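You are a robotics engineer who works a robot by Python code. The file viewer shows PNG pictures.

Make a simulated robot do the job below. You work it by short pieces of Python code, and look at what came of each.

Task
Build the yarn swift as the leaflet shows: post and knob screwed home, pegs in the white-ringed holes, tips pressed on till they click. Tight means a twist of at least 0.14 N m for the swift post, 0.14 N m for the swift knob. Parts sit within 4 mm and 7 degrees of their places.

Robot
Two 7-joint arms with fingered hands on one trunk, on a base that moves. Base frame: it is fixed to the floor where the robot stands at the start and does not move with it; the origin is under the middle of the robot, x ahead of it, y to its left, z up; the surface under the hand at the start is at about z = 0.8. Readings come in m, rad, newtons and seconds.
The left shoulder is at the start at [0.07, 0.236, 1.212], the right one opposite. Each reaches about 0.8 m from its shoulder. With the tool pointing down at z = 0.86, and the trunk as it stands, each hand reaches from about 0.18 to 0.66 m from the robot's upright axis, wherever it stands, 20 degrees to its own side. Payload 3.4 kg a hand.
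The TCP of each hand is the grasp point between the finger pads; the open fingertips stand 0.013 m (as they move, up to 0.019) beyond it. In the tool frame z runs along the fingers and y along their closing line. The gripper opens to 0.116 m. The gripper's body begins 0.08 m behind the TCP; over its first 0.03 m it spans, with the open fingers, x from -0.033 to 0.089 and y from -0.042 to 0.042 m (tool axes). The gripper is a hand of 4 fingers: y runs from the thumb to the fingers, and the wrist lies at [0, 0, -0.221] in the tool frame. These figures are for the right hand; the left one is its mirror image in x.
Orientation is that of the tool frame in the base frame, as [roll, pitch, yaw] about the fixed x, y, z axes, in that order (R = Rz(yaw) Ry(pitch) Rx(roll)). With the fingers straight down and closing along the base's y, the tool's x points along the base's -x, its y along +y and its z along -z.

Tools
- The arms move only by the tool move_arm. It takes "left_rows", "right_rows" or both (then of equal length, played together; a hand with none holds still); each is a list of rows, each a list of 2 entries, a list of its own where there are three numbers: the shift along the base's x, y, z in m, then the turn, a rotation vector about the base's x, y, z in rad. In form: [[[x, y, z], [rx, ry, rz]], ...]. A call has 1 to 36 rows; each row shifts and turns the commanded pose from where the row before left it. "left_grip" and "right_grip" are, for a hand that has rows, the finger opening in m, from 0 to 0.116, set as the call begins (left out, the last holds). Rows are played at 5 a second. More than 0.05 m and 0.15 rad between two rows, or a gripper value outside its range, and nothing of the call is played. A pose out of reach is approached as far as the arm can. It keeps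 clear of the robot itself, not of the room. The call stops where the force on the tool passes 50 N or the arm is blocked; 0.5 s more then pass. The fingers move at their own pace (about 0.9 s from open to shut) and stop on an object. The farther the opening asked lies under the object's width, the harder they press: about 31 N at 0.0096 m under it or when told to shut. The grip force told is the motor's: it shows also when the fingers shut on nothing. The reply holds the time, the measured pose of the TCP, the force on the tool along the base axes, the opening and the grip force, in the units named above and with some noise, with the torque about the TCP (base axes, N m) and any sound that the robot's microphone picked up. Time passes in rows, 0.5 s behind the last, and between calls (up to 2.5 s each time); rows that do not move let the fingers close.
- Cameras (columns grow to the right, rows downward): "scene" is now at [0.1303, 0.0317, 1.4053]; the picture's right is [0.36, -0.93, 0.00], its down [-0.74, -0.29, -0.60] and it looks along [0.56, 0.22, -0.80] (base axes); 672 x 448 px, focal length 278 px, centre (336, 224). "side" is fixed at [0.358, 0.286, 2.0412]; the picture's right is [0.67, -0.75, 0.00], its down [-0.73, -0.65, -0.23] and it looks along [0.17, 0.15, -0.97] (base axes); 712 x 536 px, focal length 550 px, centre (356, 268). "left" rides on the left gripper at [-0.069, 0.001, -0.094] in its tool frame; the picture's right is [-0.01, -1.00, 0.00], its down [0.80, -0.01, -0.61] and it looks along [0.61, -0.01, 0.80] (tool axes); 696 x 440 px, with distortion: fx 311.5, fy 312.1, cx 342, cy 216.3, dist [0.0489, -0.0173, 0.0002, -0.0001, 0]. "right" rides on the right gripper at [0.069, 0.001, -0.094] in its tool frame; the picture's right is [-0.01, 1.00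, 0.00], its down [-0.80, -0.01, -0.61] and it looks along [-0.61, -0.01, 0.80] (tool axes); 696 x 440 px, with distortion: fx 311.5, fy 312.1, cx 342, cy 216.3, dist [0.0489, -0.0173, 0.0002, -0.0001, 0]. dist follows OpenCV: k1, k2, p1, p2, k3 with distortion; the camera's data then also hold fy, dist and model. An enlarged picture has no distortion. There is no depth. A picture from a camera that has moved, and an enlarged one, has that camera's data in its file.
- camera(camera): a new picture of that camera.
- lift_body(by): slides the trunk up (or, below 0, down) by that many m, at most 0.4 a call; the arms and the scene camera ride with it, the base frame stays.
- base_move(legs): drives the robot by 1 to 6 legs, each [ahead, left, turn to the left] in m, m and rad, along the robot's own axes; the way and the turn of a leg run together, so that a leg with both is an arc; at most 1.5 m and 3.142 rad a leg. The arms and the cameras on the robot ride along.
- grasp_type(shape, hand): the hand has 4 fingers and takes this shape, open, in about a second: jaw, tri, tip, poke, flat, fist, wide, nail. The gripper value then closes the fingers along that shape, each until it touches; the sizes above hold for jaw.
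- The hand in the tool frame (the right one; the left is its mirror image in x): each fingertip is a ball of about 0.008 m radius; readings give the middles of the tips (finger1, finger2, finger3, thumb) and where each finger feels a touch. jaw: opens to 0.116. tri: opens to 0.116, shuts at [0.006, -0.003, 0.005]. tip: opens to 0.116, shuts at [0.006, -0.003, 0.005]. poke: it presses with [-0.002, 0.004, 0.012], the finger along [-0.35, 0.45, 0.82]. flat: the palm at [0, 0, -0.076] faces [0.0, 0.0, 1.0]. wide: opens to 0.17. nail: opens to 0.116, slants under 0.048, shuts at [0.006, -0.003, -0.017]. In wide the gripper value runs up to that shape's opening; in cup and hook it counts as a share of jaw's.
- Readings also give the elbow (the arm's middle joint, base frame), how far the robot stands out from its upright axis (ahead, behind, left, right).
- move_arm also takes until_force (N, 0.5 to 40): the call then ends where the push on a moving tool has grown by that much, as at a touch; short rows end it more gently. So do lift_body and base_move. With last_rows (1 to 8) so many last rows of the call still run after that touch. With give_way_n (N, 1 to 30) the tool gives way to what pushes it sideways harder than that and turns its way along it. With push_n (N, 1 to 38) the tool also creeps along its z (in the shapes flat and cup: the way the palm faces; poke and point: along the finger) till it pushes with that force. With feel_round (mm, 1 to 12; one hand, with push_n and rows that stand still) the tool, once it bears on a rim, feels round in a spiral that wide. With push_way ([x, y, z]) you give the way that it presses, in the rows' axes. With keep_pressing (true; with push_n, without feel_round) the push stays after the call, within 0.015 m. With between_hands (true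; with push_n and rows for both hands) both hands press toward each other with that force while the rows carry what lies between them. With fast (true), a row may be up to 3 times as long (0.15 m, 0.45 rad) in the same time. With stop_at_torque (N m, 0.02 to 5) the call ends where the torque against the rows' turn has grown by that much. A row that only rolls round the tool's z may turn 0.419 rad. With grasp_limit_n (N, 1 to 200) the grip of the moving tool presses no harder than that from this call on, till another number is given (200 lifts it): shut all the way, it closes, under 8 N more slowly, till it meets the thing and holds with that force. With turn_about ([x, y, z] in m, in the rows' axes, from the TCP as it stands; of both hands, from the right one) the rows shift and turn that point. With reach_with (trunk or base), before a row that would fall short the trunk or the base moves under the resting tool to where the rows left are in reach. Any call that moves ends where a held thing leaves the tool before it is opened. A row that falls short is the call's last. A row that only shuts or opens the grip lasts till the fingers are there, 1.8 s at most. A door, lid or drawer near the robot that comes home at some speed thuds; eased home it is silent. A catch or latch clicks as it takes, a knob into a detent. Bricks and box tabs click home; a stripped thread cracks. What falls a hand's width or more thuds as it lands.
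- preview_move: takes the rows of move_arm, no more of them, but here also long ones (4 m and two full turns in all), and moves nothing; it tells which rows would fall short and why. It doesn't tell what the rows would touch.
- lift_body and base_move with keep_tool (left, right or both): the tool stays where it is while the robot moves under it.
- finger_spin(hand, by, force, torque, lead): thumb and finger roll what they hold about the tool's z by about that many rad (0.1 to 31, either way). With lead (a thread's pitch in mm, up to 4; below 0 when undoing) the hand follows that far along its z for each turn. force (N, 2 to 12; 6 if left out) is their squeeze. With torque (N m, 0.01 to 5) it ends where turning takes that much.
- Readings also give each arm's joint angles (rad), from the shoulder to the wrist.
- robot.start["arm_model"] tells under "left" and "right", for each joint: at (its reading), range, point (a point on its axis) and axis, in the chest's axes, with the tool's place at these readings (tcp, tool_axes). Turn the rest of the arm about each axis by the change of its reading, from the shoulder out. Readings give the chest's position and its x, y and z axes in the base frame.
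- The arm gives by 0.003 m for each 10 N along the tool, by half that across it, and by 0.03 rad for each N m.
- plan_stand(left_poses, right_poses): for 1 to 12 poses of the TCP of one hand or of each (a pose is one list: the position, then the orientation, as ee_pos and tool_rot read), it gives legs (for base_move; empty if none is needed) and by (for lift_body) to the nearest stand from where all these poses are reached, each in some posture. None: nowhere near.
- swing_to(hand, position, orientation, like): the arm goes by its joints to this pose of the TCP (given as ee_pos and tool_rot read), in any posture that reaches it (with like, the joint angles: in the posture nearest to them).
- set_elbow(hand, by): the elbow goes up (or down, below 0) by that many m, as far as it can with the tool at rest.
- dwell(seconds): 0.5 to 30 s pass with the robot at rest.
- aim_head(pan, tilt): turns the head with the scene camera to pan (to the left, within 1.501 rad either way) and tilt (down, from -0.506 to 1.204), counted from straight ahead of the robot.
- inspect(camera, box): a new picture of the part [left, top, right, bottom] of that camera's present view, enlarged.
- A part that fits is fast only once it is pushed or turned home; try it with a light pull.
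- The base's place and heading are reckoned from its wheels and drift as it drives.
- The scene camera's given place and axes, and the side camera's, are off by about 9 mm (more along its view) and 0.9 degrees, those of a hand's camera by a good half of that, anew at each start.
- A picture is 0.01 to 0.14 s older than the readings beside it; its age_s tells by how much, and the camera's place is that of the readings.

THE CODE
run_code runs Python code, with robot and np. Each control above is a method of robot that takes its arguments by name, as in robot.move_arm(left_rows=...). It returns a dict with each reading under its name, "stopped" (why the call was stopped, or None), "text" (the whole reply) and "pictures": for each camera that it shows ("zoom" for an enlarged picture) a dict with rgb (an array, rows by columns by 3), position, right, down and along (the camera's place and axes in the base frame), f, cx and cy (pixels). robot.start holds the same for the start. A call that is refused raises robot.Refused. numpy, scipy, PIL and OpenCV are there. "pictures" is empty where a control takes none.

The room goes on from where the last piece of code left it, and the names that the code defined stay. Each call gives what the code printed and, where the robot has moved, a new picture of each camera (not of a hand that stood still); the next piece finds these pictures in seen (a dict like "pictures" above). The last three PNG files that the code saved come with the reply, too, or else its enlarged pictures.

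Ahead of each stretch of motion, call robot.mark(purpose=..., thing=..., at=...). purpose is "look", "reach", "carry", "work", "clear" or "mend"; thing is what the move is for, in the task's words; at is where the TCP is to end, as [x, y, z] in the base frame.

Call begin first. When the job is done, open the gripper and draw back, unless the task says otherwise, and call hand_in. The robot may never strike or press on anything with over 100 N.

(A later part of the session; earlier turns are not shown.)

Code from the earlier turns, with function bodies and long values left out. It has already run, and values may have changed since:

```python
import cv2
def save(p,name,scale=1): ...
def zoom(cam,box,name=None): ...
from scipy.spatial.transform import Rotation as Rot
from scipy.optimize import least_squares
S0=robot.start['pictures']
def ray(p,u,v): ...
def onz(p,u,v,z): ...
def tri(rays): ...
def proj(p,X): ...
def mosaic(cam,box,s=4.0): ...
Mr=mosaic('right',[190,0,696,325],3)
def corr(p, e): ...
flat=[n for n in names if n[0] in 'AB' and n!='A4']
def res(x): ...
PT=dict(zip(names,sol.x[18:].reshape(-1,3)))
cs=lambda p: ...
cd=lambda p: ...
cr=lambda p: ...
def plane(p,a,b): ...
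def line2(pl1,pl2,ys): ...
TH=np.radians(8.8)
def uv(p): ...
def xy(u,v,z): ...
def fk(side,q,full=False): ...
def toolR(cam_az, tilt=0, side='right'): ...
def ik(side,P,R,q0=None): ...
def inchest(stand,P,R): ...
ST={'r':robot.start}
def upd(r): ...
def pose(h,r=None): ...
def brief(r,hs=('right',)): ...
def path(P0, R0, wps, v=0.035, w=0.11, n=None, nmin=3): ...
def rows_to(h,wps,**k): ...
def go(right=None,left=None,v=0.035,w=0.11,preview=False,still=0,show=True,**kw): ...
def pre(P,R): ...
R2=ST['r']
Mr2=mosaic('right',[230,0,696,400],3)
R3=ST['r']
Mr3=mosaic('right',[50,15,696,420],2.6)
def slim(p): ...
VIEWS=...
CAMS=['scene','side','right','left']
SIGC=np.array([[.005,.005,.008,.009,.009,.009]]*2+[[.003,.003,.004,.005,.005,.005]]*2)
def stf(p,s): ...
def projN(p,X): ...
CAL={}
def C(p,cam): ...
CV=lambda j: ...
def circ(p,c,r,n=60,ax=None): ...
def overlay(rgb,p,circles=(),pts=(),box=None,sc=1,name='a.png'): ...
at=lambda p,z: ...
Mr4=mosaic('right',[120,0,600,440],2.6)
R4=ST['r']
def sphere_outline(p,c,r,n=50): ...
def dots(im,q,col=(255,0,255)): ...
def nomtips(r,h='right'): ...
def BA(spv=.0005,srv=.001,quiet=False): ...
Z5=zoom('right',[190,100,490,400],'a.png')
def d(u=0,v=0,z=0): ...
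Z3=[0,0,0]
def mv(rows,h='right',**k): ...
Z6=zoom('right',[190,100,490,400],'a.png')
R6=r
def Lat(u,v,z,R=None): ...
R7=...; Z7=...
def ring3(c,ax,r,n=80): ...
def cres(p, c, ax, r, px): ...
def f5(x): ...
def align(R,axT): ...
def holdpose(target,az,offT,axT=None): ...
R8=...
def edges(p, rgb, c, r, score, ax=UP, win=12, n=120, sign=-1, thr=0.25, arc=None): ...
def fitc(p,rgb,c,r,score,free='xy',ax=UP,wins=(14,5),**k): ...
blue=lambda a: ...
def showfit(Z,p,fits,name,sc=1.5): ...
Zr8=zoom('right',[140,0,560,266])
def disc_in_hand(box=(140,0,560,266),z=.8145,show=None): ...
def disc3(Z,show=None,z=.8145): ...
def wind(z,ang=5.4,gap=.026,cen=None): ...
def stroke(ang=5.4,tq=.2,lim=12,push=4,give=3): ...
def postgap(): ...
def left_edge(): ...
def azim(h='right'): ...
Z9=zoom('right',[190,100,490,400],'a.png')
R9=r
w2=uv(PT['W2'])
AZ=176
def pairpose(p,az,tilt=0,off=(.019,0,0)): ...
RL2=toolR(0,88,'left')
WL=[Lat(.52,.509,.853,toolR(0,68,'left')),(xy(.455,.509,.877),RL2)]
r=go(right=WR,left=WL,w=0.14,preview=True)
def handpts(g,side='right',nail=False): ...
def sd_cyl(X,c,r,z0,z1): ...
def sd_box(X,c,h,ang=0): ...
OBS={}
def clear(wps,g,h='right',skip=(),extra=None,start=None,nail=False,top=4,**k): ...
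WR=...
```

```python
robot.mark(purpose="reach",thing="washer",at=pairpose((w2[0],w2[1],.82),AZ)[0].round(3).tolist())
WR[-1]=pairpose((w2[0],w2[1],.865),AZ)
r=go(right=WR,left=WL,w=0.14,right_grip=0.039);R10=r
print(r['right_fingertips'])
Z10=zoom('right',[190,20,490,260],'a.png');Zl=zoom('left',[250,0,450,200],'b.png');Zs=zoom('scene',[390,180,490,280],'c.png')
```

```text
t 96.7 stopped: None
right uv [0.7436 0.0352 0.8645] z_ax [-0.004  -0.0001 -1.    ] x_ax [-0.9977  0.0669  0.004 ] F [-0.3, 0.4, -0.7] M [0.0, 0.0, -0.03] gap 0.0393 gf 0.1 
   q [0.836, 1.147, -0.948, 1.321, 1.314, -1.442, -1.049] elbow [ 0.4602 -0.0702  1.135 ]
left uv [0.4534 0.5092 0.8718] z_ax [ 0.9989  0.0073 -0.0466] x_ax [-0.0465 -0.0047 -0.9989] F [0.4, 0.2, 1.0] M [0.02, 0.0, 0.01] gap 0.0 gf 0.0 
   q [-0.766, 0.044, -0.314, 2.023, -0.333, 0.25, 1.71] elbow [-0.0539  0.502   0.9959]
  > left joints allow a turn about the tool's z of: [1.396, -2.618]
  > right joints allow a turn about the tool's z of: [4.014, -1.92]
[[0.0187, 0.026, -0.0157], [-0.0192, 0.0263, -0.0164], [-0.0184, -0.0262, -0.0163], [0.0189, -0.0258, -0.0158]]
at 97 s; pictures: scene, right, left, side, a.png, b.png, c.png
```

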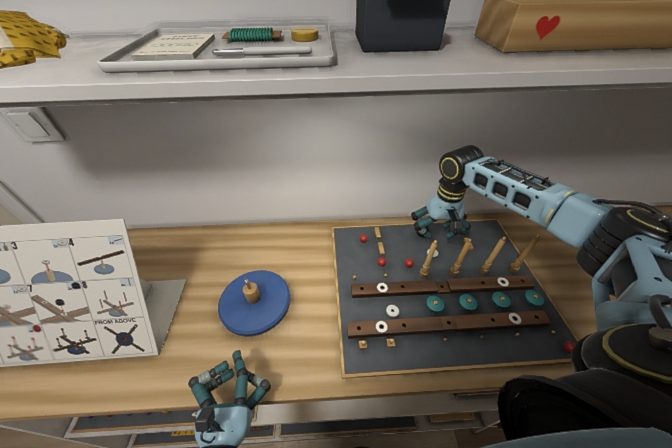

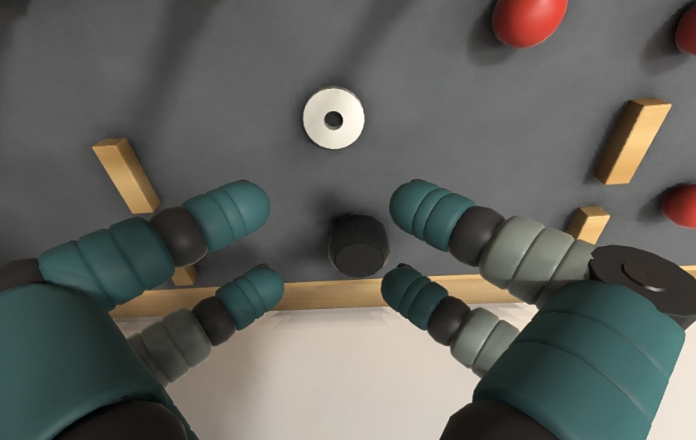

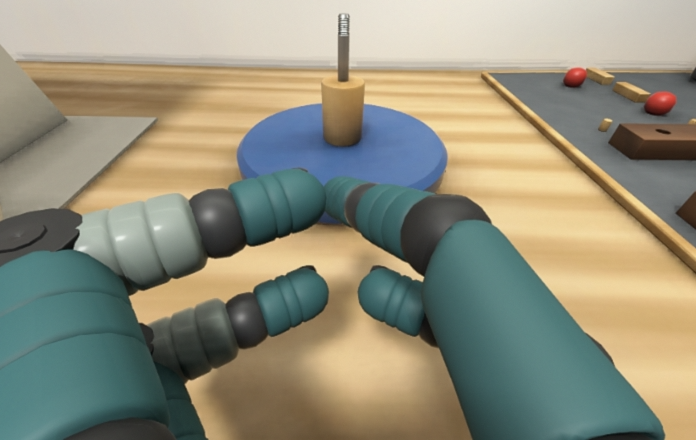

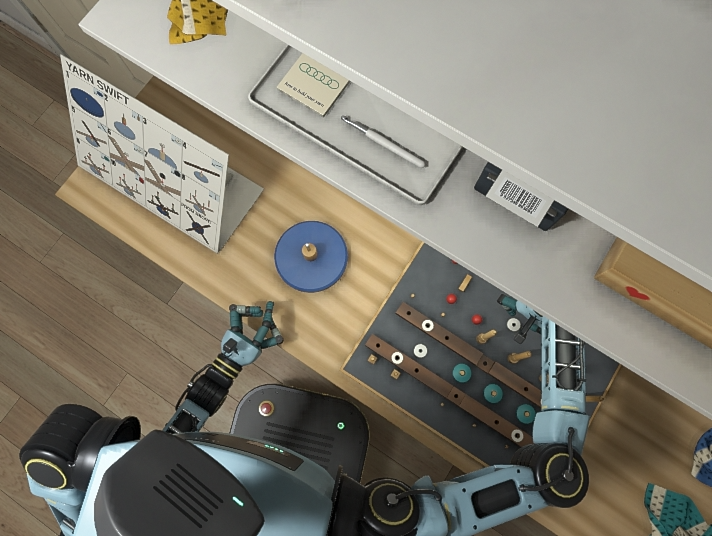

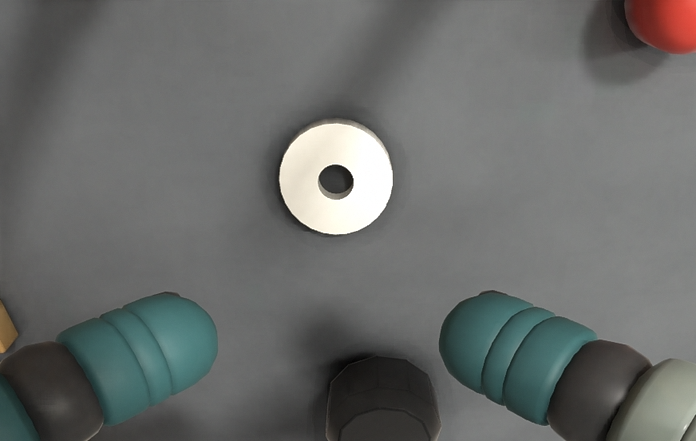

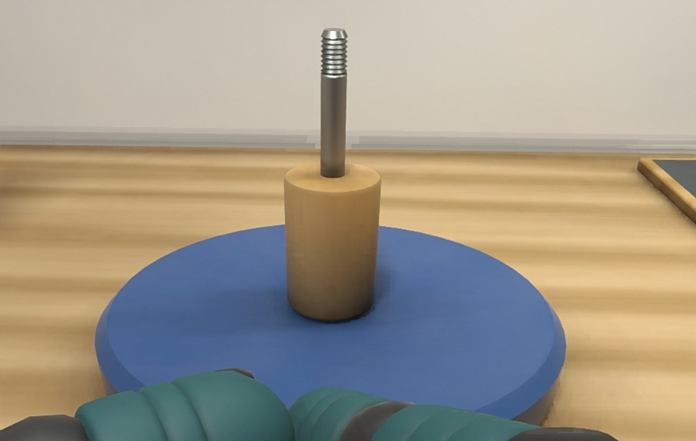

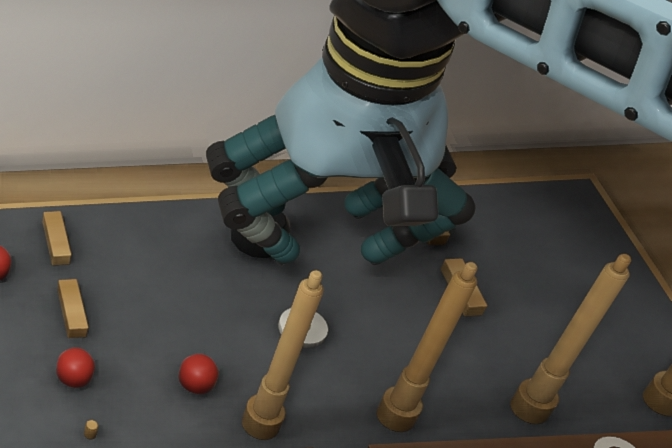

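```python
white=lambda a:a.min(2)
def washer(Z,c0,free='xy',r=.0141,wins=(20,6),show='a.png',**k):
    c=C(Z,'right');f=fitc(c,Z['rgb'],c0,r,white,free=free,wins=wins,**k)
    if show:showfit(Z,c,[f],show)
    return f
f=washer(Z10,PT['W2'],'xyr');print(uv(f[0]),f[1],f[3],uv(PT['W2']))
c10=C(Z10,'right');print(uv(onz(c10,336,182,PT['W2'][2])))
fh=fitc(c10,Z10['rgb'],f[0],.0043,white,free='xyr',sign=1,wins=(6,3));print(uv(fh[0]),fh[1])
Zk=zoom('right',[300,190,420,300],'b.png');ck=C(Zk,'right')
```

```text
[0.7228 0.0376 0.8129] 0.014091813858506642 0.15975421350228475 [0.7233 0.0371 0.8129]
[0.7229 0.0377 0.8129]
[0.7228 0.0375 0.8129] 0.004443945671357364
at 97 s; pictures: a.png, b.png
```

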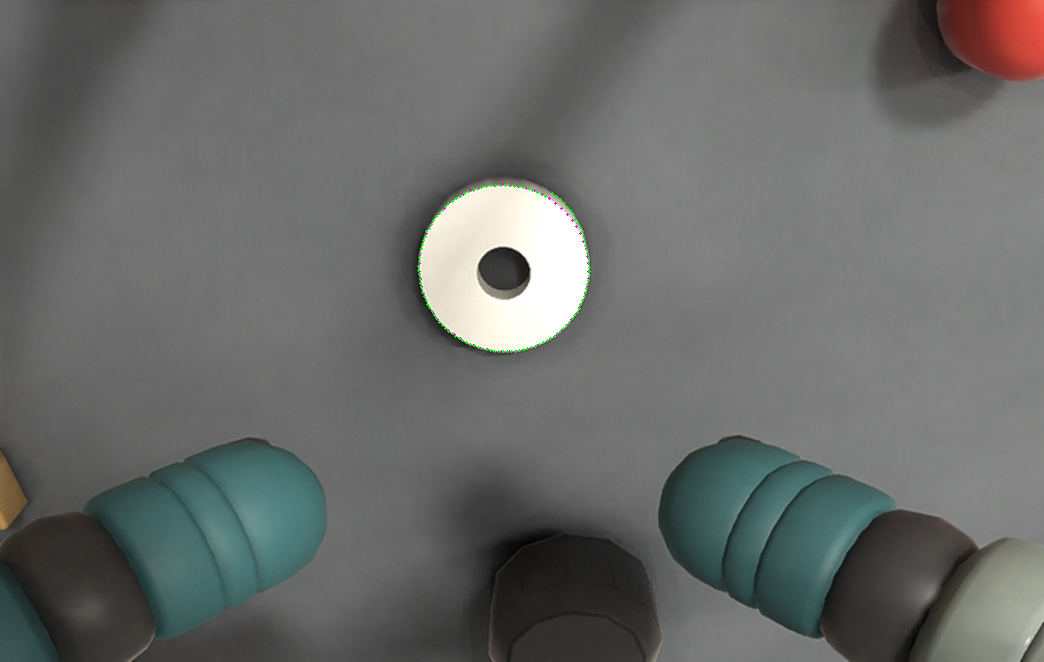

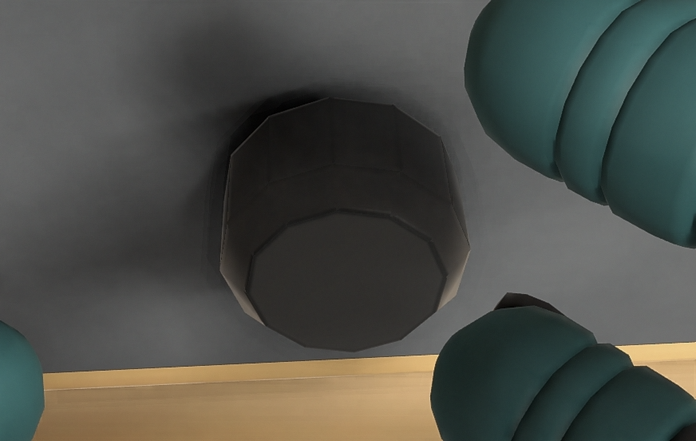

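```python
w2=uv(f[0])
r=go(right=[pairpose((w2[0],w2[1],.8045),AZ)],v=0.02)
Z=zoom('right',[190,80,490,320],'a.png');fw=washer(Z,xy(*w2),show=None);P,R=pose('right');print('washer in tool',R.T@(fw[0]-P),fw[3])
```

```text
t 98.4 stopped: None
right uv [0.7408 0.0379 0.8058] z_ax [ 0.0012  0.0025 -1.    ] x_ax [-0.9977  0.0679 -0.001 ] F [0.8, 0.0, 0.1] M [0.01, 0.0, -0.01] gap 0.0393 gf 0.0 
   q [0.759, 1.07, -0.974, 1.218, 1.279, -1.314, -1.077] elbow [ 0.4616 -0.0592  1.1121]
  > right joints allow a turn about the tool's z of: [4.189, -1.92]
washer in tool [ 0.0179 -0.0027 -0.0071] 0.4927175145640219
at 98 s; pictures: scene, right, side, a.png
```

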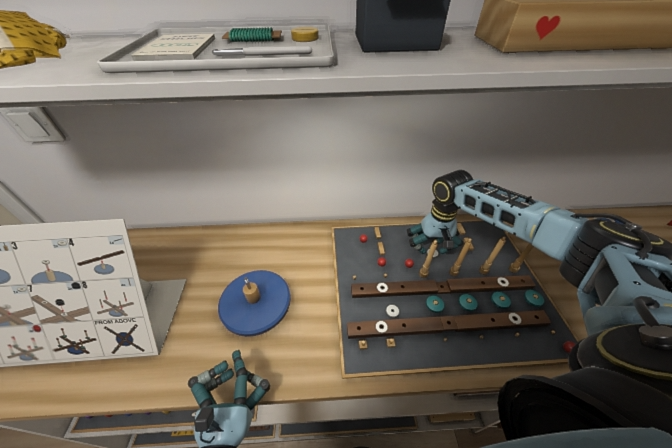

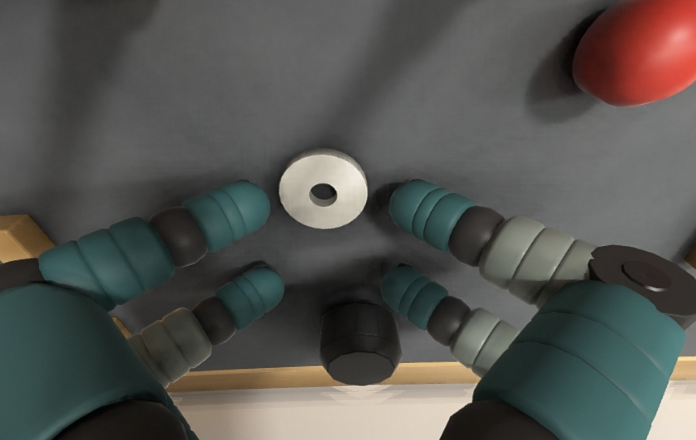

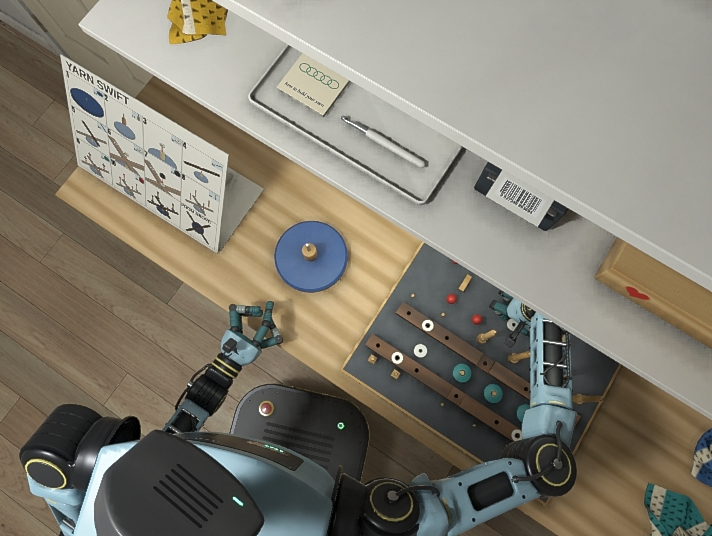

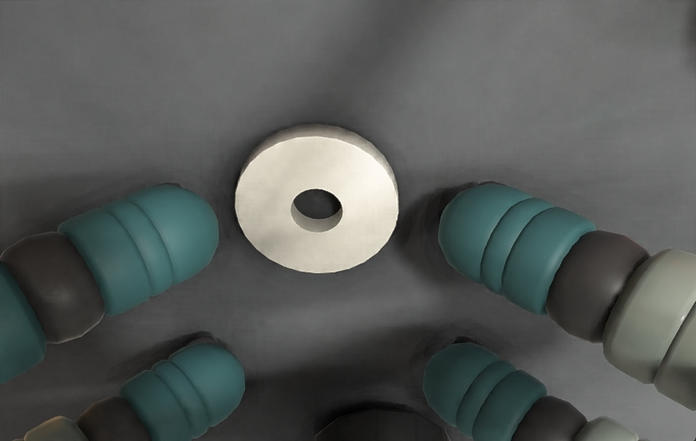

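```python
r=mv([[(R@np.array([-.0008,-.0024,0.002])).tolist(),Z3]]+[[Z3,Z3]]*4,push_n=3)
r=mv([[Z3,Z3]]*7,right_grip=0.0,grasp_limit_n=5,push_n=3);print(r['right_fingertips'])
Z=zoom('right',[190,80,490,320],'a.png')
```

```text
t 100.0 stopped: None
right uv [0.7416 0.0356 0.8008] z_ax [ 0.001   0.0005 -1.    ] x_ax [-0.9977  0.0679 -0.001 ] F [-0.2, -1.6, 2.4] M [-0.04, 0.02, 0.03] gap 0.0388 gf 0.0 
   q [0.757, 1.059, -0.974, 1.194, 1.276, -1.307, -1.089] elbow [ 0.4633 -0.0557  1.113 ]
  > left_mean force: [-0.17, -0.21, 0.26]
  > right_mean force: [0.13, -0.77, 1.96]
  > right_touch: [[0.0184, 0.0255, -0.0072], -, [-0.0195, -0.0249, -0.0073], [0.0233, -0.0251, -0.0072]]
  > right joints allow a turn about the tool's z of: [4.189, -1.92]
t 102.1 stopped: None
right uv [0.7408 0.0354 0.7994] z_ax [ 0.001   0.0005 -1.    ] x_ax [-0.9977  0.0679 -0.001 ] F [0.3, 0.8, 1.8] M [-0.02, 0.06, 0.01] gap 0.0142 gf 4.9 
   q [0.752, 1.059, -0.976, 1.194, 1.276, -1.302, -1.089] elbow [ 0.4618 -0.0535  1.1091]
  > left_mean force: [-0.13, 0.09, -0.01]
  > right_mean force: [0.15, 0.11, 1.64]
  > right_touch: [[0.0178, 0.0151, -0.0131], -, -, [0.0189, -0.0126, -0.0125]]
  > right joints allow a turn about the tool's z of: [4.189, -1.92]
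[[0.0196, 0.0188, -0.0184], [-0.0188, 0.0065, -0.019], [-0.0196, -0.0063, -0.0182], [0.0192, -0.0175, -0.0175]]
at 102 s; pictures: scene, right, side, a.png
```

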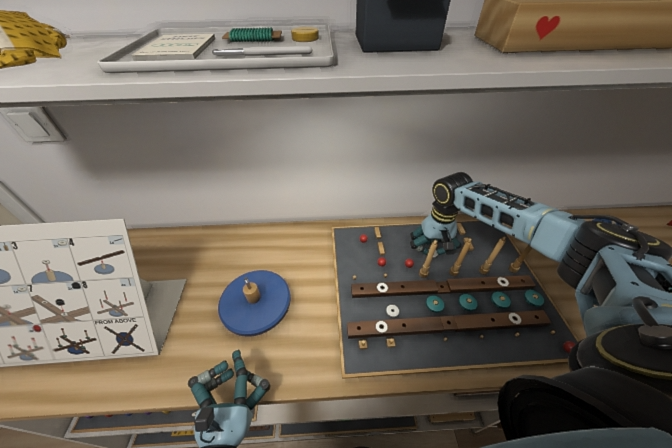

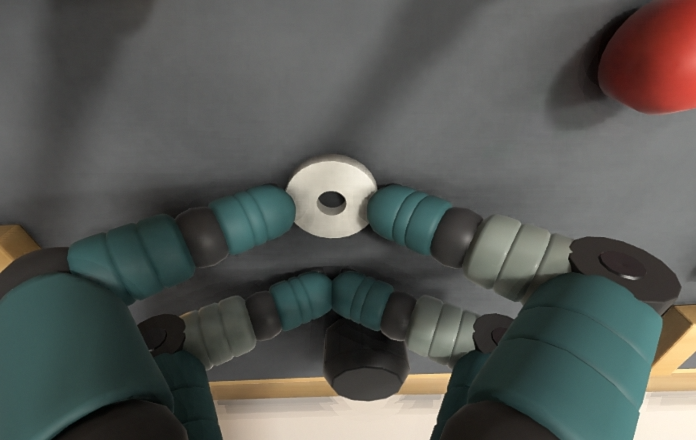

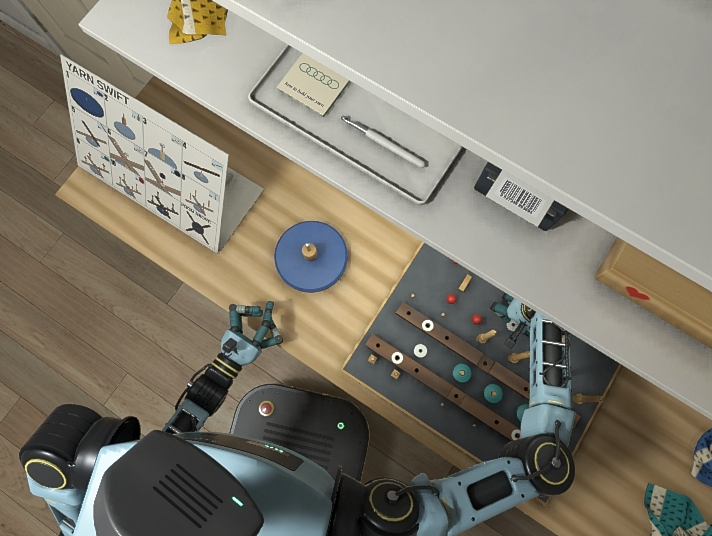

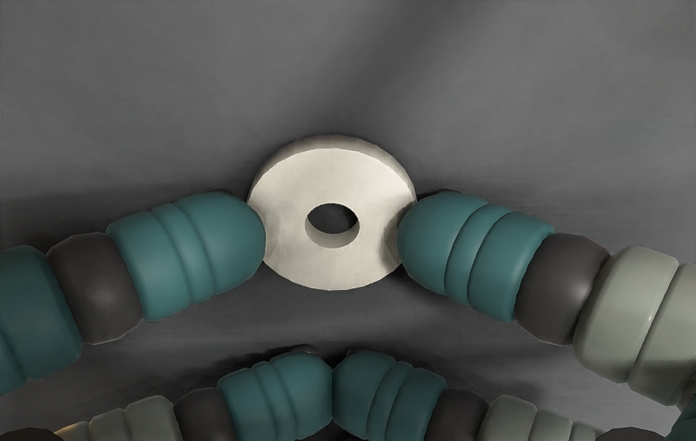

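```python
robot.mark(purpose="carry",thing="washer",at=xy(.62,.495,.856).round(3).tolist())
r=mv([[d(0,0,.005),Z3]]+[[d(0,0,.008),Z3]]*4);print(r['right_fingertips'])
Z=zoom('right',[250,130,410,260],'b.png')
def held_circle(Z,offT,r,score,rh=None,show='a.png',arc=None,axT=(0,0,-1),wins=(20,8,4)):
    # pose of a held flat ring in the tool frame
    P,R=pose('right');c=C(Z,'right');x=np.array([*offT,axT[0],axT[1]],float)
    un=lambda x:(P+R@x[:3],R@np.array([x[3],x[4],-np.sqrt(max(1-x[3]**2-x[4]**2,.01))]))
    for win in wins:
        cc,ax=un(x);e=edges(c,Z['rgb'],cc,r,score,ax,win,arc=arc)
        e2=edges(c,Z['rgb'],cc,rh,score,ax,min(win,8),sign=1,n=60,arc=lambda q,n:n[1]<0) if rh else np.zeros((0,2))
        s=least_squares(lambda x:np.r_[cres(c,*un(x),r,e),cres(c,*un(x),rh,e2) if rh else [],(x[3:]-axT[:2])*2],x,loss='cauchy',f_scale=.7,x_scale=[.001]*3+[.03]*2);x=s.x
    cc,ax=un(x)
    if show:
        im=cv2.resize(Z['rgb'],None,fx=1.5,fy=1.5)
        for rr in(r,rh):
            if rr:dots(im,projN(c,ring3(cc,ax,rr,70))*1.5+.25)
        dots(im,np.r_[e,e2]*1.5+.25,(0,255,0));save(im,show)
    print('centre in tool',x[:3],'axis',x[3:],'res',np.median(np.abs(s.fun)).round(2))
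    return x[:3],R.T@ax
wT,wA=held_circle(Z,(.018,.001,-.012),.014,white,.0044,arc=lambda q,n:abs(n[1])>.45)
```

```text
t 103.7 stopped: None
right uv [0.7408 0.0345 0.8348] z_ax [ 0.0012  0.0025 -1.    ] x_ax [-0.9977  0.0679 -0.001 ] F [0.0, 0.3, 0.2] M [-0.02, 0.03, 0.01] gap 0.0125 gf 4.7 
   q [0.78, 1.117, -0.946, 1.281, 1.293, -1.375, -1.061] elbow [ 0.4597 -0.0663  1.1261]
  > right_touch: [[0.0172, 0.015, -0.0099], -, -, [0.0201, -0.0138, -0.0097]]
  > right joints allow a turn about the tool's z of: [4.014, -1.92]
[[0.0186, 0.0177, -0.0184], [-0.0194, 0.0058, -0.0178], [-0.0196, -0.0063, -0.0182], [0.0191, -0.0158, -0.018]]
centre in tool [ 0.02    0.0028 -0.0127] axis [-0.0047 -0.0036] res 0.21
at 104 s; pictures: scene, right, side, b.png, a.png
```

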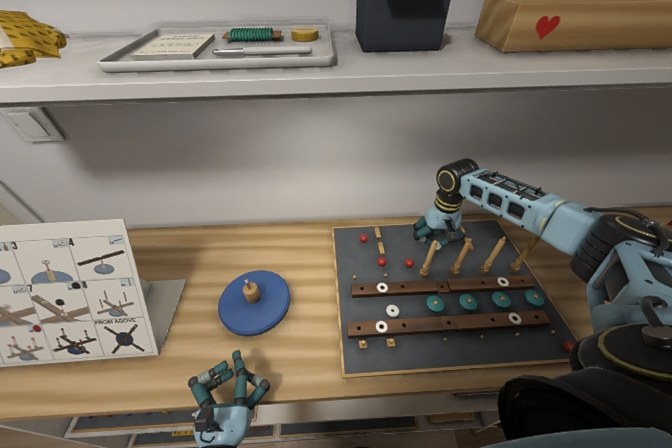

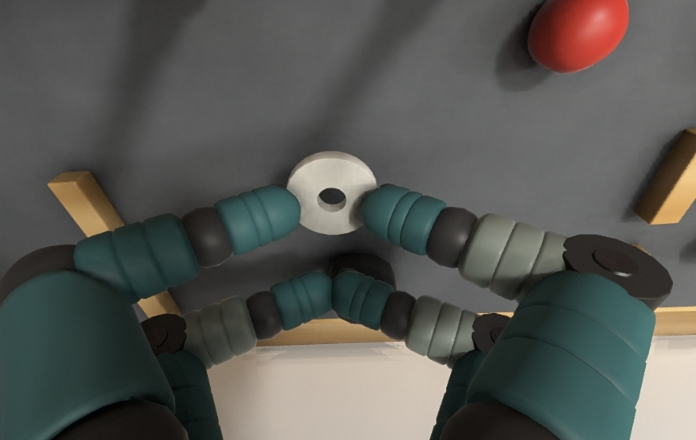

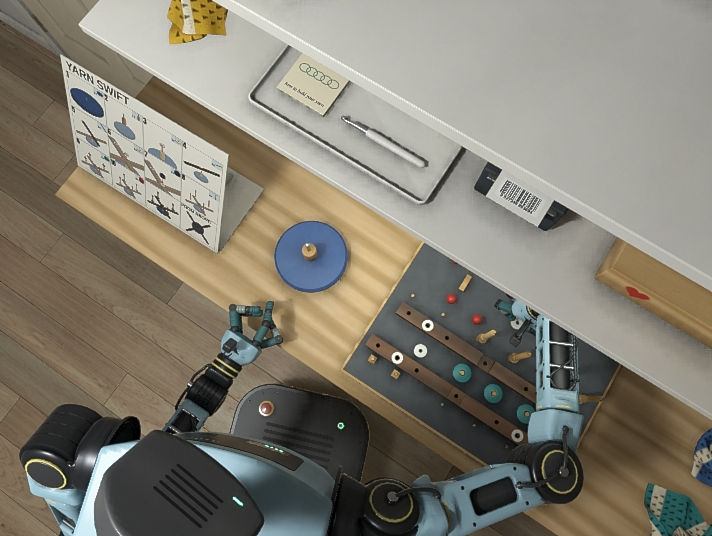

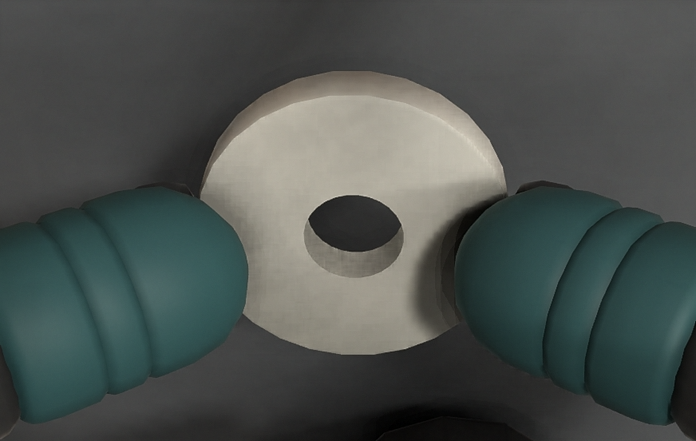

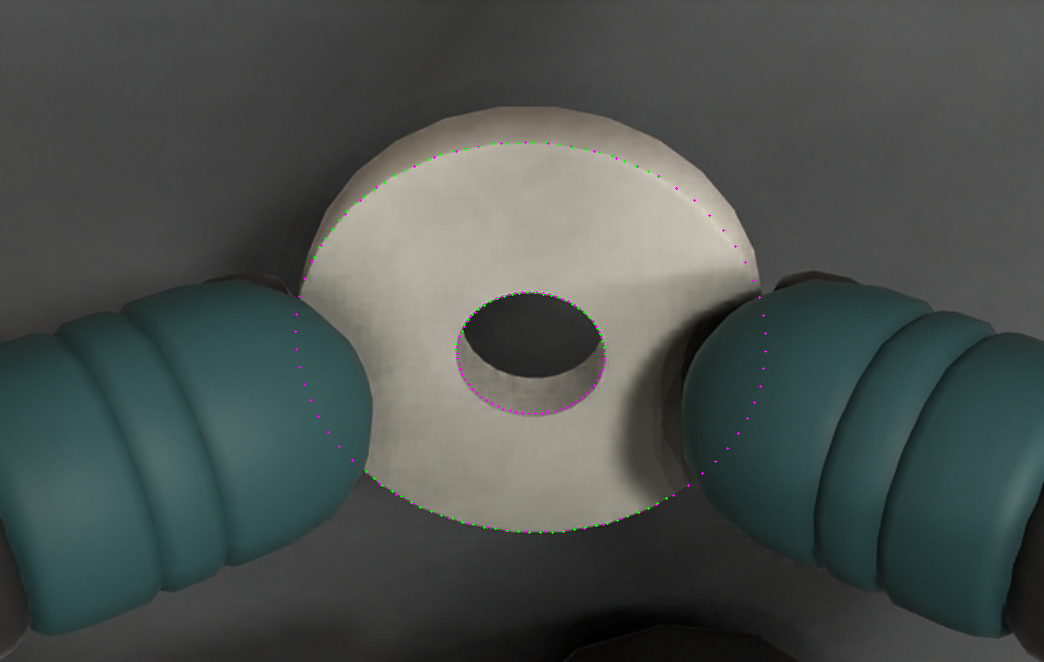

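```python
def mount(Z,r,h='right'):
    P,R=pose(h,r);Rc=np.stack([Z['right'],Z['down'],Z['along']],1)
    return R.T@(np.array(Z['position'])-P),R.T@Rc
L=[(S0['right'],robot.start),(Mr2,R2),(Mr3,R3),(Mr4,R4),(Z6,R6),(Z7,R7),(Zr8,R8),(Z9,R9),(Z10,R10),(Z,ST['r'])]
for a,b in L:
    t,Rm=mount(a,b);print(t,Rot.from_matrix(Rm).as_rotvec())
print(ST['r']['pictures'].keys())
for i in range(3):
    rr=robot.camera(camera='right');print(rr.keys() if i==0 else '',rr['pictures']['right']['position'],rr['pictures']['right']['along'],rr['text'][:200])
```

```text
[ 0.0681  0.0007 -0.0952] [-0.5083 -0.5117  1.5175]
[ 0.0698  0.0011 -0.0946] [-0.5099 -0.5137  1.5201]
[ 0.07    0.0008 -0.0952] [-0.5094 -0.5147  1.5193]
[ 0.0684 -0.0018 -0.0961] [-0.5067 -0.5122  1.5203]
[ 0.0689  0.0021 -0.0944] [-0.5079 -0.5125  1.5188]
[ 0.0685  0.0015 -0.0946] [-0.5094 -0.513   1.5169]
[ 0.0686  0.0023 -0.0944] [-0.5076 -0.5149  1.5189]
[ 0.0688  0.0009 -0.0949] [-0.5074 -0.5142  1.5164]
[ 0.0694  0.0006 -0.0939] [-0.5085 -0.511   1.5194]
[ 0.0698  0.0014 -0.095 ] [-0.5079 -0.5122  1.5196]
dict_keys([])
dict_keys(['stopped', 'text', 'taken', 'pictures']) [0.6571 0.1426 0.9297] [ 0.6045  0.0483 -0.7951] taken
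 [0.6571 0.1426 0.9297] [ 0.6045  0.0483 -0.7951] taken
 [0.6571 0.1426 0.9297] [ 0.6045  0.0483 -0.7951] taken
at 104 s; pictures: none, as the robot has not moved
```

```python
MT=np.array([.0690,.0009,-.0947]);MR=Rot.from_rotvec([-.5083,-.5130,1.5187]).as_matrix()
def rawT(Z): return dict(position=MT.copy(),right=MR[:,0],down=MR[:,1],along=MR[:,2],f=Z['f'],cx=Z['cx'],cy=Z['cy'])
def camT(Z): return corr(rawT(Z),CAL['E'][2])
def toolpose(Z,r):
    # mean of the two independent readings
    P,R=pose('right',r);Rc=np.stack([Z['right'],Z['down'],Z['along']],1);R2=Rot.from_matrix(Rc@MR.T)
    Rm=Rot.from_matrix([R,R2.as_matrix()]).mean().as_matrix()
    return (P+np.array(Z['position'])-Rm@MT)/2,Rm
def rawW(Z,r):
    P,R=toolpose(Z,r);Rc=R@MR
    return dict(position=P+R@MT,right=Rc[:,0],down=Rc[:,1],along=Rc[:,2],f=Z['f'],cx=Z['cx'],cy=Z['cy'])
def camW(Z,r=None): return corr(rawW(Z,r or ST['r']),CAL['E'][2])
for j,(Zx,rx) in{2:(Mr,robot.start),5:(Mr2,R2),6:(Mr3,R3),8:(Mr4,R4)}.items(): VIEWS[j]['p']=rawW(Zx,rx)
def tipsT(g): g=g/2+.0082;return np.array([[.019,g,.0049],[-.019,g,.0049],[-.019,-g,.0049],[.019,-g,.0049]])
KT=[(rawT(Mr4),tipsT(.0495),VIEWS[8].pop('k')[1],2.0),(rawT(Z5),tipsT(.0463),VIEWS[10].pop('k')[1],1.5)]
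VIEWS.append(dict(p=rawW(Z10,R10),cam='right',st=2,o=dict(W2=(336,182))))
import inspect as _i
def BA(spv=.0006,srv=.0012):
    cnt={}
    for V in VIEWS:
        for n in V['o']:cnt[n]=cnt.get(n,0)+1
    names=sorted(n for n in cnt if cnt[n]>=2);ix={n:i for i,n in enumerate(names)}
    X0=np.array([PT[n] if n in PT else tri([ray(C(V['p'],V['cam']),*V['o'][n]) for V in VIEWS if n in V['o']])[0] for n in names])
    nv=len(VIEWS);fl=[ix[n] for n in flat]
    ob=[(np.array([ix[n] for n in V['o'] if n in ix],int),np.array([V['o'][n] for n in V['o'] if n in ix],float).reshape(-1,2)) for V in VIEWS]
    def unpack(x): return x[:24].reshape(4,6),np.r_[x[24:30].reshape(2,3),np.zeros((1,3))],x[30:30+6*nv].reshape(nv,6),x[30+6*nv:].reshape(-1,3)
    def cam(V,j,E,S,D): return stf(corr(V['p'],E[CAMS.index(V['cam'])]+(D[V.get('same',j)] if V['cam']!='side' else 0)),S[V['st']])
    def res(x):
        E,S,D,X=unpack(x)
        r=[(E/SIGC).ravel(),(S[0]/[.006,.006,.012]),(S[1]/[.002,.002,.004]),(D/np.array([spv]*3+[srv]*3)).ravel()]
        for j,V in enumerate(VIEWS):
            c=cam(V,j,E,S,D);r.append(((projN(c,X[ob[j][0]])-ob[j][1])/V.get('s',0.7)).ravel())
            if 'k' in V: r.append(((projN(c,V['k'][0])-V['k'][1])/2.5).ravel())
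        for p,T,px,sg in KT:r.append(((projN(corr(p,E[2]),T)-px)/sg).ravel())
        r.append((X[fl,2]-X[fl,2].mean())/.0002)
        return np.concatenate(r)
    D0=np.zeros((nv,6));D0[:len(CAL['D'])]=CAL['D'][:nv]
    sol=least_squares(res,np.r_[CAL['E'].ravel(),CAL['S'][:2].ravel(),D0.ravel(),X0.ravel()],loss='soft_l1',f_scale=2,x_scale=0.001,max_nfev=25)
    E,S,D,X=unpack(sol.x);CAL.update(E=E,S=S,D=D);PT.clear();PT.update(dict(zip(names,X)))
    print('E',E[:3]*1000,'\nD',np.round(D*1000,1))
    for p,T,px,sg in KT:print(np.round((projN(corr(p,E[2]),T)-px).ravel(),1))
BA()
for n in['W1','W2','stud','knob','A4','A1','A7','B1','B7','c3','P1','G1','T1']:print(n,uv(PT[n]))
def held_circle(Z,offT,r,score,rh=None,show='a.png',arc=None,axT=(0,0,-1),wins=(20,8,4),harc=lambda q,n:n[1]<0,wa=2):
    c=camT(Z);x=np.array([*offT,axT[0],axT[1]],float);axT=np.array(axT,float)
    un=lambda x:(x[:3],np.array([x[3],x[4],-np.sqrt(max(1-x[3]**2-x[4]**2,.01))]))
    for win in wins:
        cc,ax=un(x);e=edges(c,Z['rgb'],cc,r,score,ax,win,arc=arc)
        e2=edges(c,Z['rgb'],cc,rh,score,ax,min(win,8),sign=1,n=60,arc=harc) if rh else np.zeros((0,2))
        s=least_squares(lambda x:np.r_[cres(c,*un(x),r,e),cres(c,*un(x),rh,e2) if rh else [],(x[3:]-axT[:2])*wa],x,loss='cauchy',f_scale=.7,x_scale=[.001]*3+[.03]*2);x=s.x
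    cc,ax=un(x)
    if show:
        im=cv2.resize(Z['rgb'],None,fx=1.5,fy=1.5)
        for rr in(r,rh):
            if rr:dots(im,projN(c,ring3(cc,ax,rr,70))*1.5+.25)
        dots(im,np.r_[e,e2]*1.5+.25,(0,255,0));save(im,show)
    print('centre in tool',x[:3],'axis',x[3:],'res',np.median(np.abs(s.fun)).round(2))
    return cc,ax
wT,wA=held_circle(Z,(.019,.001,-.012),.014,white,.0044,arc=lambda q,n:abs(n[1])>.45,show=None)
```

```text
E [[ -3.0671   4.3208  -9.3483   7.2565  -9.7684   3.1543]
 [ -0.0526  -5.2098  -4.8613   4.3921 -12.4642   4.3145]
 [  4.0862  -5.7151  -0.6179  -0.6827  -5.4458  -3.3128]] 
D [[ 0.2 -0.1  0.1 -0.5  0.9  0.4]
 [-0.   0.   0.   0.  -0.   0. ]
 [ 0.1 -0.1 -0.2 -0.   0.1 -0.9]
 [ 0.   0.  -0.  -0.  -0.  -0. ]
 [ 0.  -0.  -0.   0.   0.   0. ]
 [ 0.1  0.1  0.   0.1  0.6  0.2]
 [-0.1  0.3  0.4  0.1  0.1 -0.1]
 [ 0.1  0.   0.   0.2 -0.8 -0.3]
 [ 0.4  0.1  0.  -0.2 -1.   0.6]
 [-0.4  0.1 -0.1  0.5 -0.3 -0. ]
 [ 0.   0.2 -0.1 -0.1  0.  -0. ]
 [ 0.4 -0.1 -0.   0.1  0.2  0.1]]
[-0.4 -0.9 -1.   2.7  1.4  2.3 -1.5 -0.7]
[-0.5 -2.3 -1.4  0.2  1.1  0.8  1.  -2.2]
W1 [0.5593 0.1823 0.8121]
W2 [0.7225 0.0368 0.8125]
stud [0.6081 0.5098 0.832 ]
knob [0.7972 0.0448 0.8197]
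A4 [0.6122 0.0485 0.8158]
A1 [0.6146 0.2484 0.8251]
A7 [ 0.6098 -0.1515  0.8251]
B1 [0.5167 0.2675 0.8252]
B7 [ 0.5162 -0.1324  0.8251]
c3 [0.4314 0.3053 0.8069]
P1 [0.6556 0.0823 0.9407]
G1 [0.5658 0.0817 0.8267]
T1 [0.7821 0.2224 0.8175]
centre in tool [ 0.0202  0.0009 -0.0131] axis [-0.0044 -0.0029] res 0.2
at 104 s; pictures: none, as the robot has not moved
```

```python
Zs=zoom('scene',[200,262,310,342],'b.png');cS=C(Zs,'scene');Zd=zoom('side',[260,205,380,305],'c.png');cD=C(Zd,'side')
fs=fitc(cS,Zs['rgb'],xy(.608,.5096,.815),.085,blue,arc=lambda q,n:(n[1]<-0.2 or n[0]<-.9) and not 230<q[0]<360);fd=fitc(cD,Zd['rgb'],xy(.608,.5096,.815),.085,blue);print(uv(fs[0]),uv(fd[0]))
PIN=np.r_[(uv(fs[0])+uv(fd[0]))[:2]/2,.904]
overlay(Zs['rgb'],cS,[(xy(*PIN),.004),(xy(*PIN[:2],.864),.015)],name='b.png',box=[230,60,400,260],sc=4)
AZ=135;a=np.radians(AZ);wB=wT+[0,0,.005]
WR=[pairpose((w2[0]+.002,w2[1],.885),176,off=(.019,0,0)),pairpose((.735,.12,.925),168),holdpose((PIN[0]-.025*np.cos(a),PIN[1]-.025*np.sin(a),PIN[2]+.008),AZ,wB)]
clear(WR,.02,nail=True,v=.035,skip=('pin',))
r=go(right=WR,v=.035);R11=r
Z11=zoom('right',[250,60,410,260],'a.png')
```

```text
[0.6082 0.5093 0.815 ] [0.608  0.5097 0.815 ]
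17 rows; [('knob', 11, 'tip', 1), ('P2', 11, 'cam', 1), ('P1', 18, 'cam', 1), ('tray', 19, 'tip', 1)]
t 108.3 stopped: None
right uv [0.6388 0.4784 0.9043] z_ax [-0.0047  0.001  -1.    ] x_ax [-0.7073  0.7069  0.004 ] F [0.2, 0.0, -0.1] M [-0.04, 0.02, -0.02] gap 0.0108 gf 5.4 
   q [1.108, 0.101, -1.089, 1.117, 0.969, -1.714, 0.424] elbow [0.5086 0.2012 1.1006]
  > right_touch: [[0.0199, 0.0149, -0.0101], -, -, [0.0184, -0.0136, -0.0091]]
  > right joints allow a turn about the tool's z of: [2.967, -3.491]
at 108 s; pictures: scene, right, side, c.png, b.png, a.png
```

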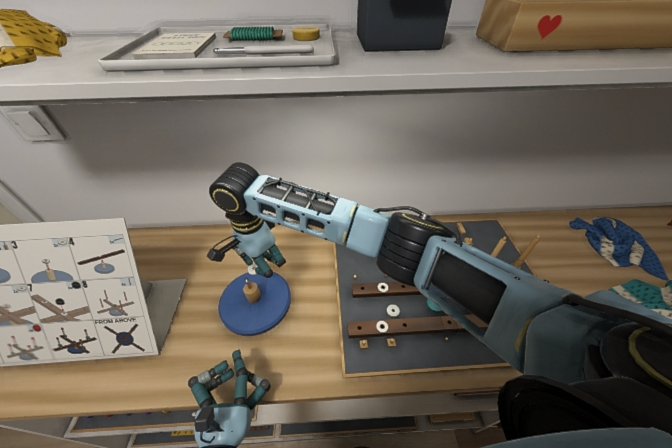

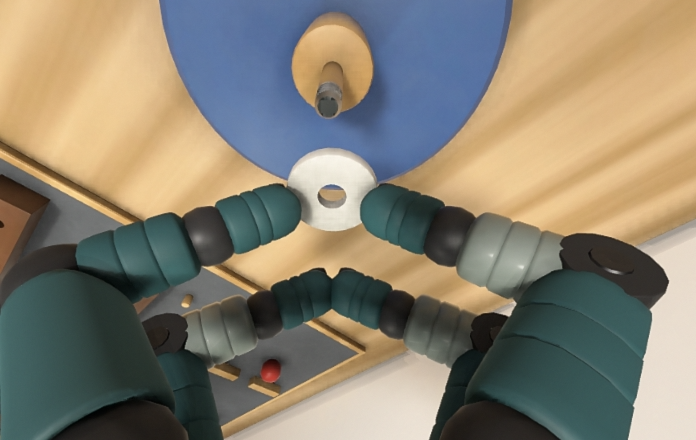

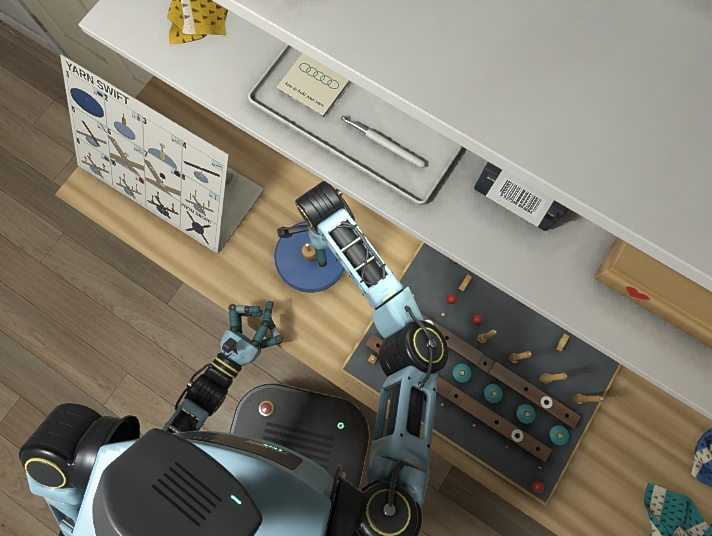

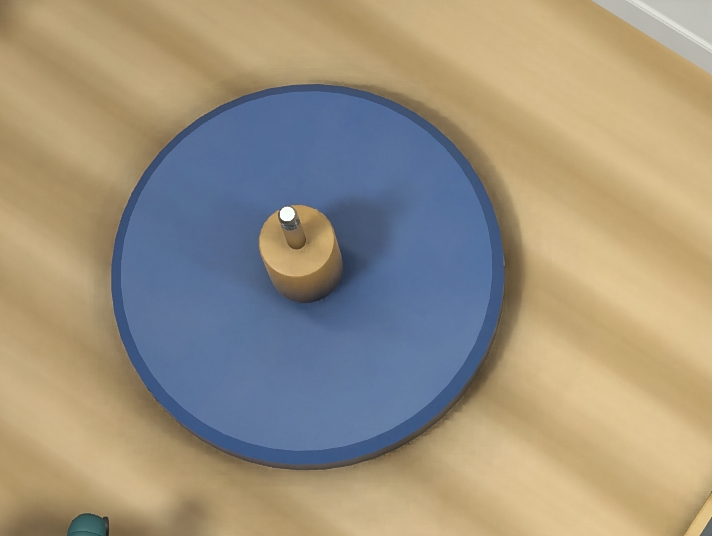

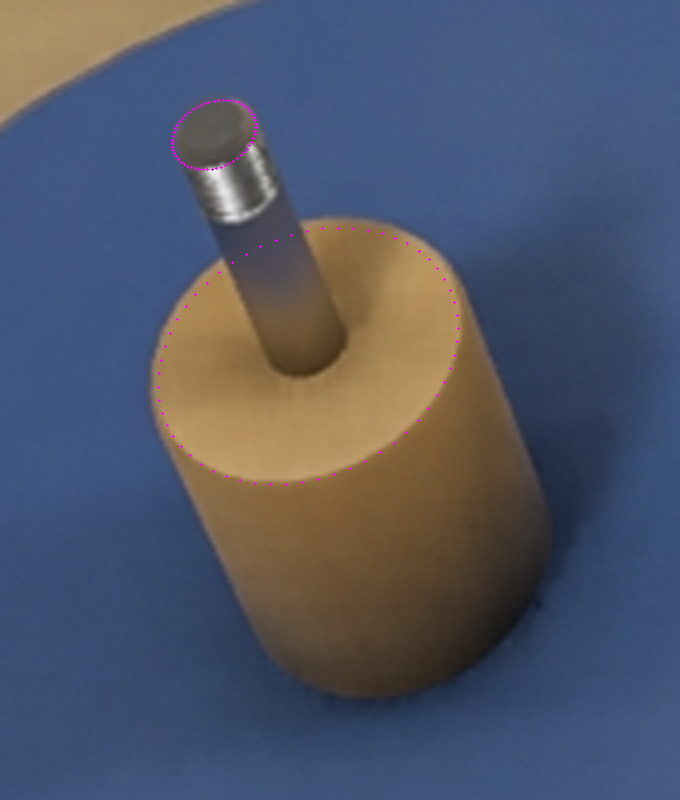

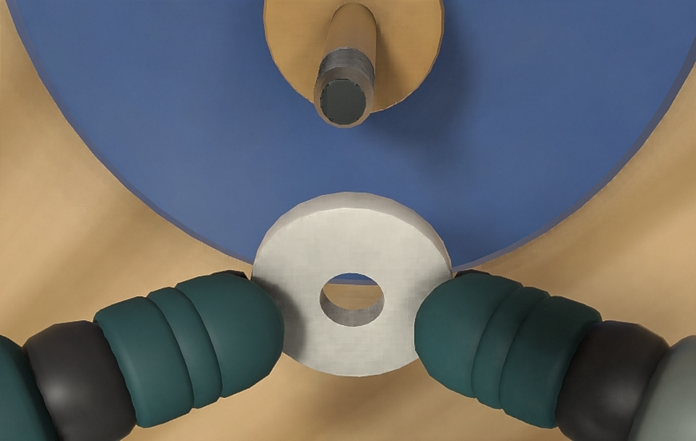

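```python
wT,wA=held_circle(Z11,(.021,.001,-.012),.014,white,.0044,arc=lambda q,n:abs(n[1])>.45,show='a.png')
P,R=toolpose(Z11,R11);cw=camW(Z11)
pin=onz(cw,343,101,.904);pinT=R.T@(pin-P);print('pin',uv(pin),pinT)
Zw=zoom('right',[120,0,560,278]);fz=fitc(camW(Zw),Zw['rgb'],xy(.608,.5096,.815),.0852,blue,free='xyz',wins=(25,8,4),n=240,arc=lambda q,n:q[1]<230);print(uv(fz[0]),fz[3])
Zs=zoom('scene',[220,245,290,305],'b.png');Zl=zoom('left',[270,0,430,100],'c.png')
```

```text
centre in tool [ 0.021   0.0009 -0.0125] axis [-0.0267 -0.0139] res 0.18
pin [0.6079 0.5088 0.904 ] [0.0438 0.     0.0005]
[0.6074 0.5093 0.8154] 0.11632890245621236
at 108 s; pictures: a.png, b.png, c.png
```

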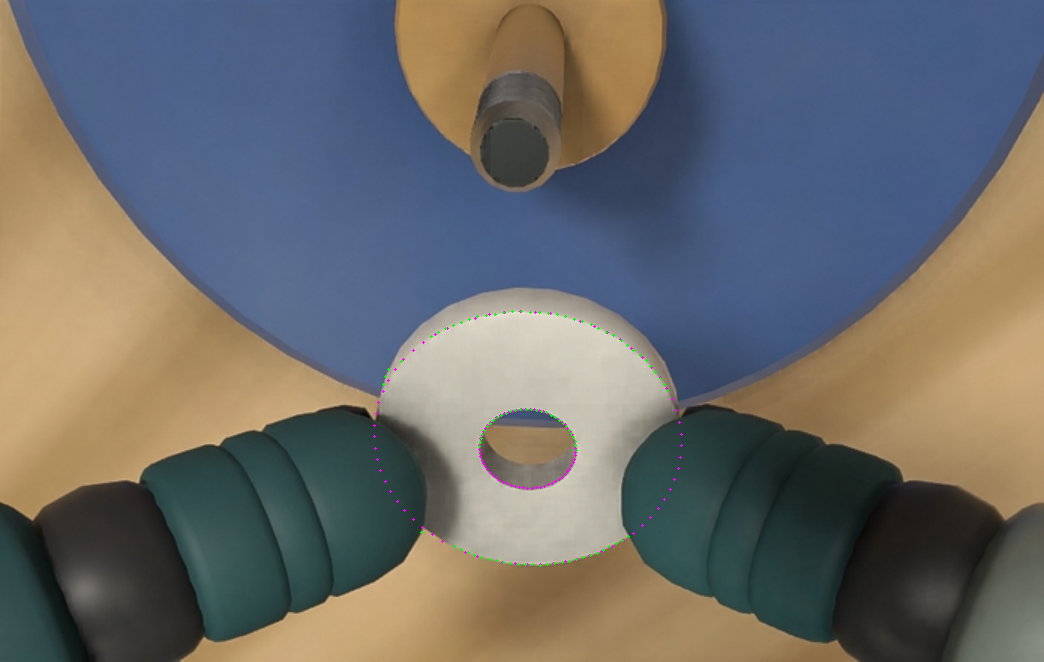

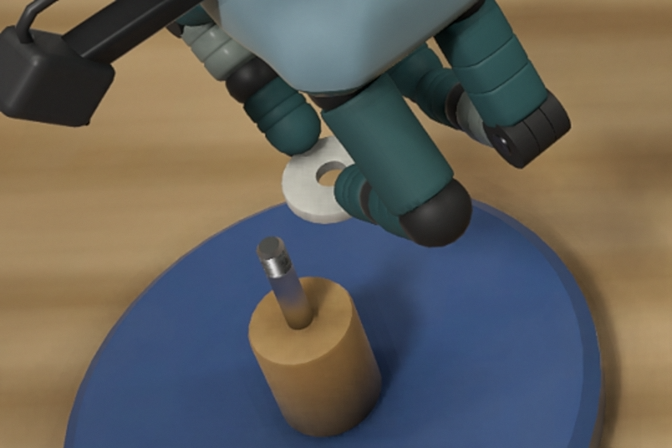

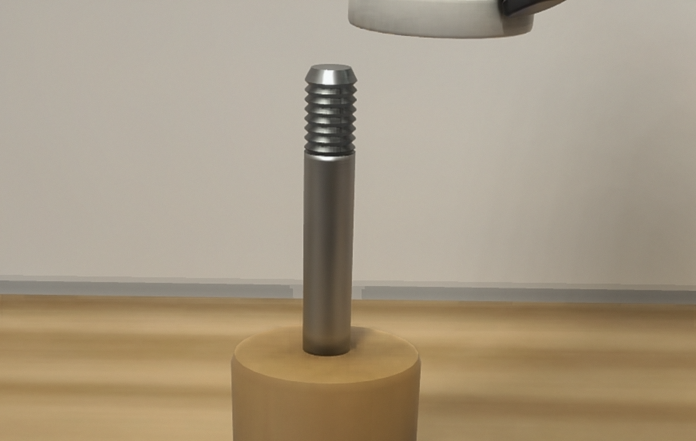

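```python
dl=R@np.array([.0227,-.0009,0])
r=mv([[(dl*.3).tolist(),Z3],[(dl*.45+[0,0,-.001]).tolist(),Z3],[(dl*.25+[0,0,-.004]).tolist(),Z3]])
def look_center():
    Zh=zoom('right',[270,130,400,230]);Zl=zoom('left',[285,0,405,76]);Zs=zoom('scene',[220,255,280,295])
    return Zh,Zl,Zs
Zh,Zl,Zs=look_center()
wT,wA=held_circle(Zh,wT,.014,white,.0044,arc=lambda q,n:abs(n[1])>.45,show=None)
Zw=zoom('right',[120,0,560,278]);fz=fitc(camW(Zw),Zw['rgb'],xy(.608,.5096,.815),.0852,blue,free='xyz',wins=(25,8,4),n=240,arc=lambda q,n:q[1]<230)
P,R=toolpose(Zw,ST['r']);print('disc',uv(fz[0]),fz[3],'washer',uv(P+R@wT))
save(Zh,'a.png');save(Zl,'b.png');save(Zs,'c.png')
```

```text
t 109.5 stopped: None
right uv [0.6228 0.4925 0.9   ] z_ax [-0.0061  0.0024 -1.    ] x_ax [-0.7072  0.7069  0.006 ] F [1.4, -0.9, 1.9] M [0.05, 0.01, 0.02] gap 0.0109 gf 4.8 
   q [1.096, 0.059, -1.1, 1.112, 0.953, -1.71, 0.463] elbow [0.5062 0.2132 1.0963]
  > right_touch: [[0.0203, 0.0151, -0.0104], -, -, [0.0195, -0.0136, -0.0096]]
  > right joints allow a turn about the tool's z of: [2.793, -3.491]
centre in tool [ 0.0226  0.0011 -0.0128] axis [-0.0786  0.0013] res 0.58
disc [0.6075 0.5091 0.8153] 0.17264766142590543 washer [0.6076 0.5093 0.9128]
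at 109 s; pictures: scene, right, side, a.png, b.png, c.png
```

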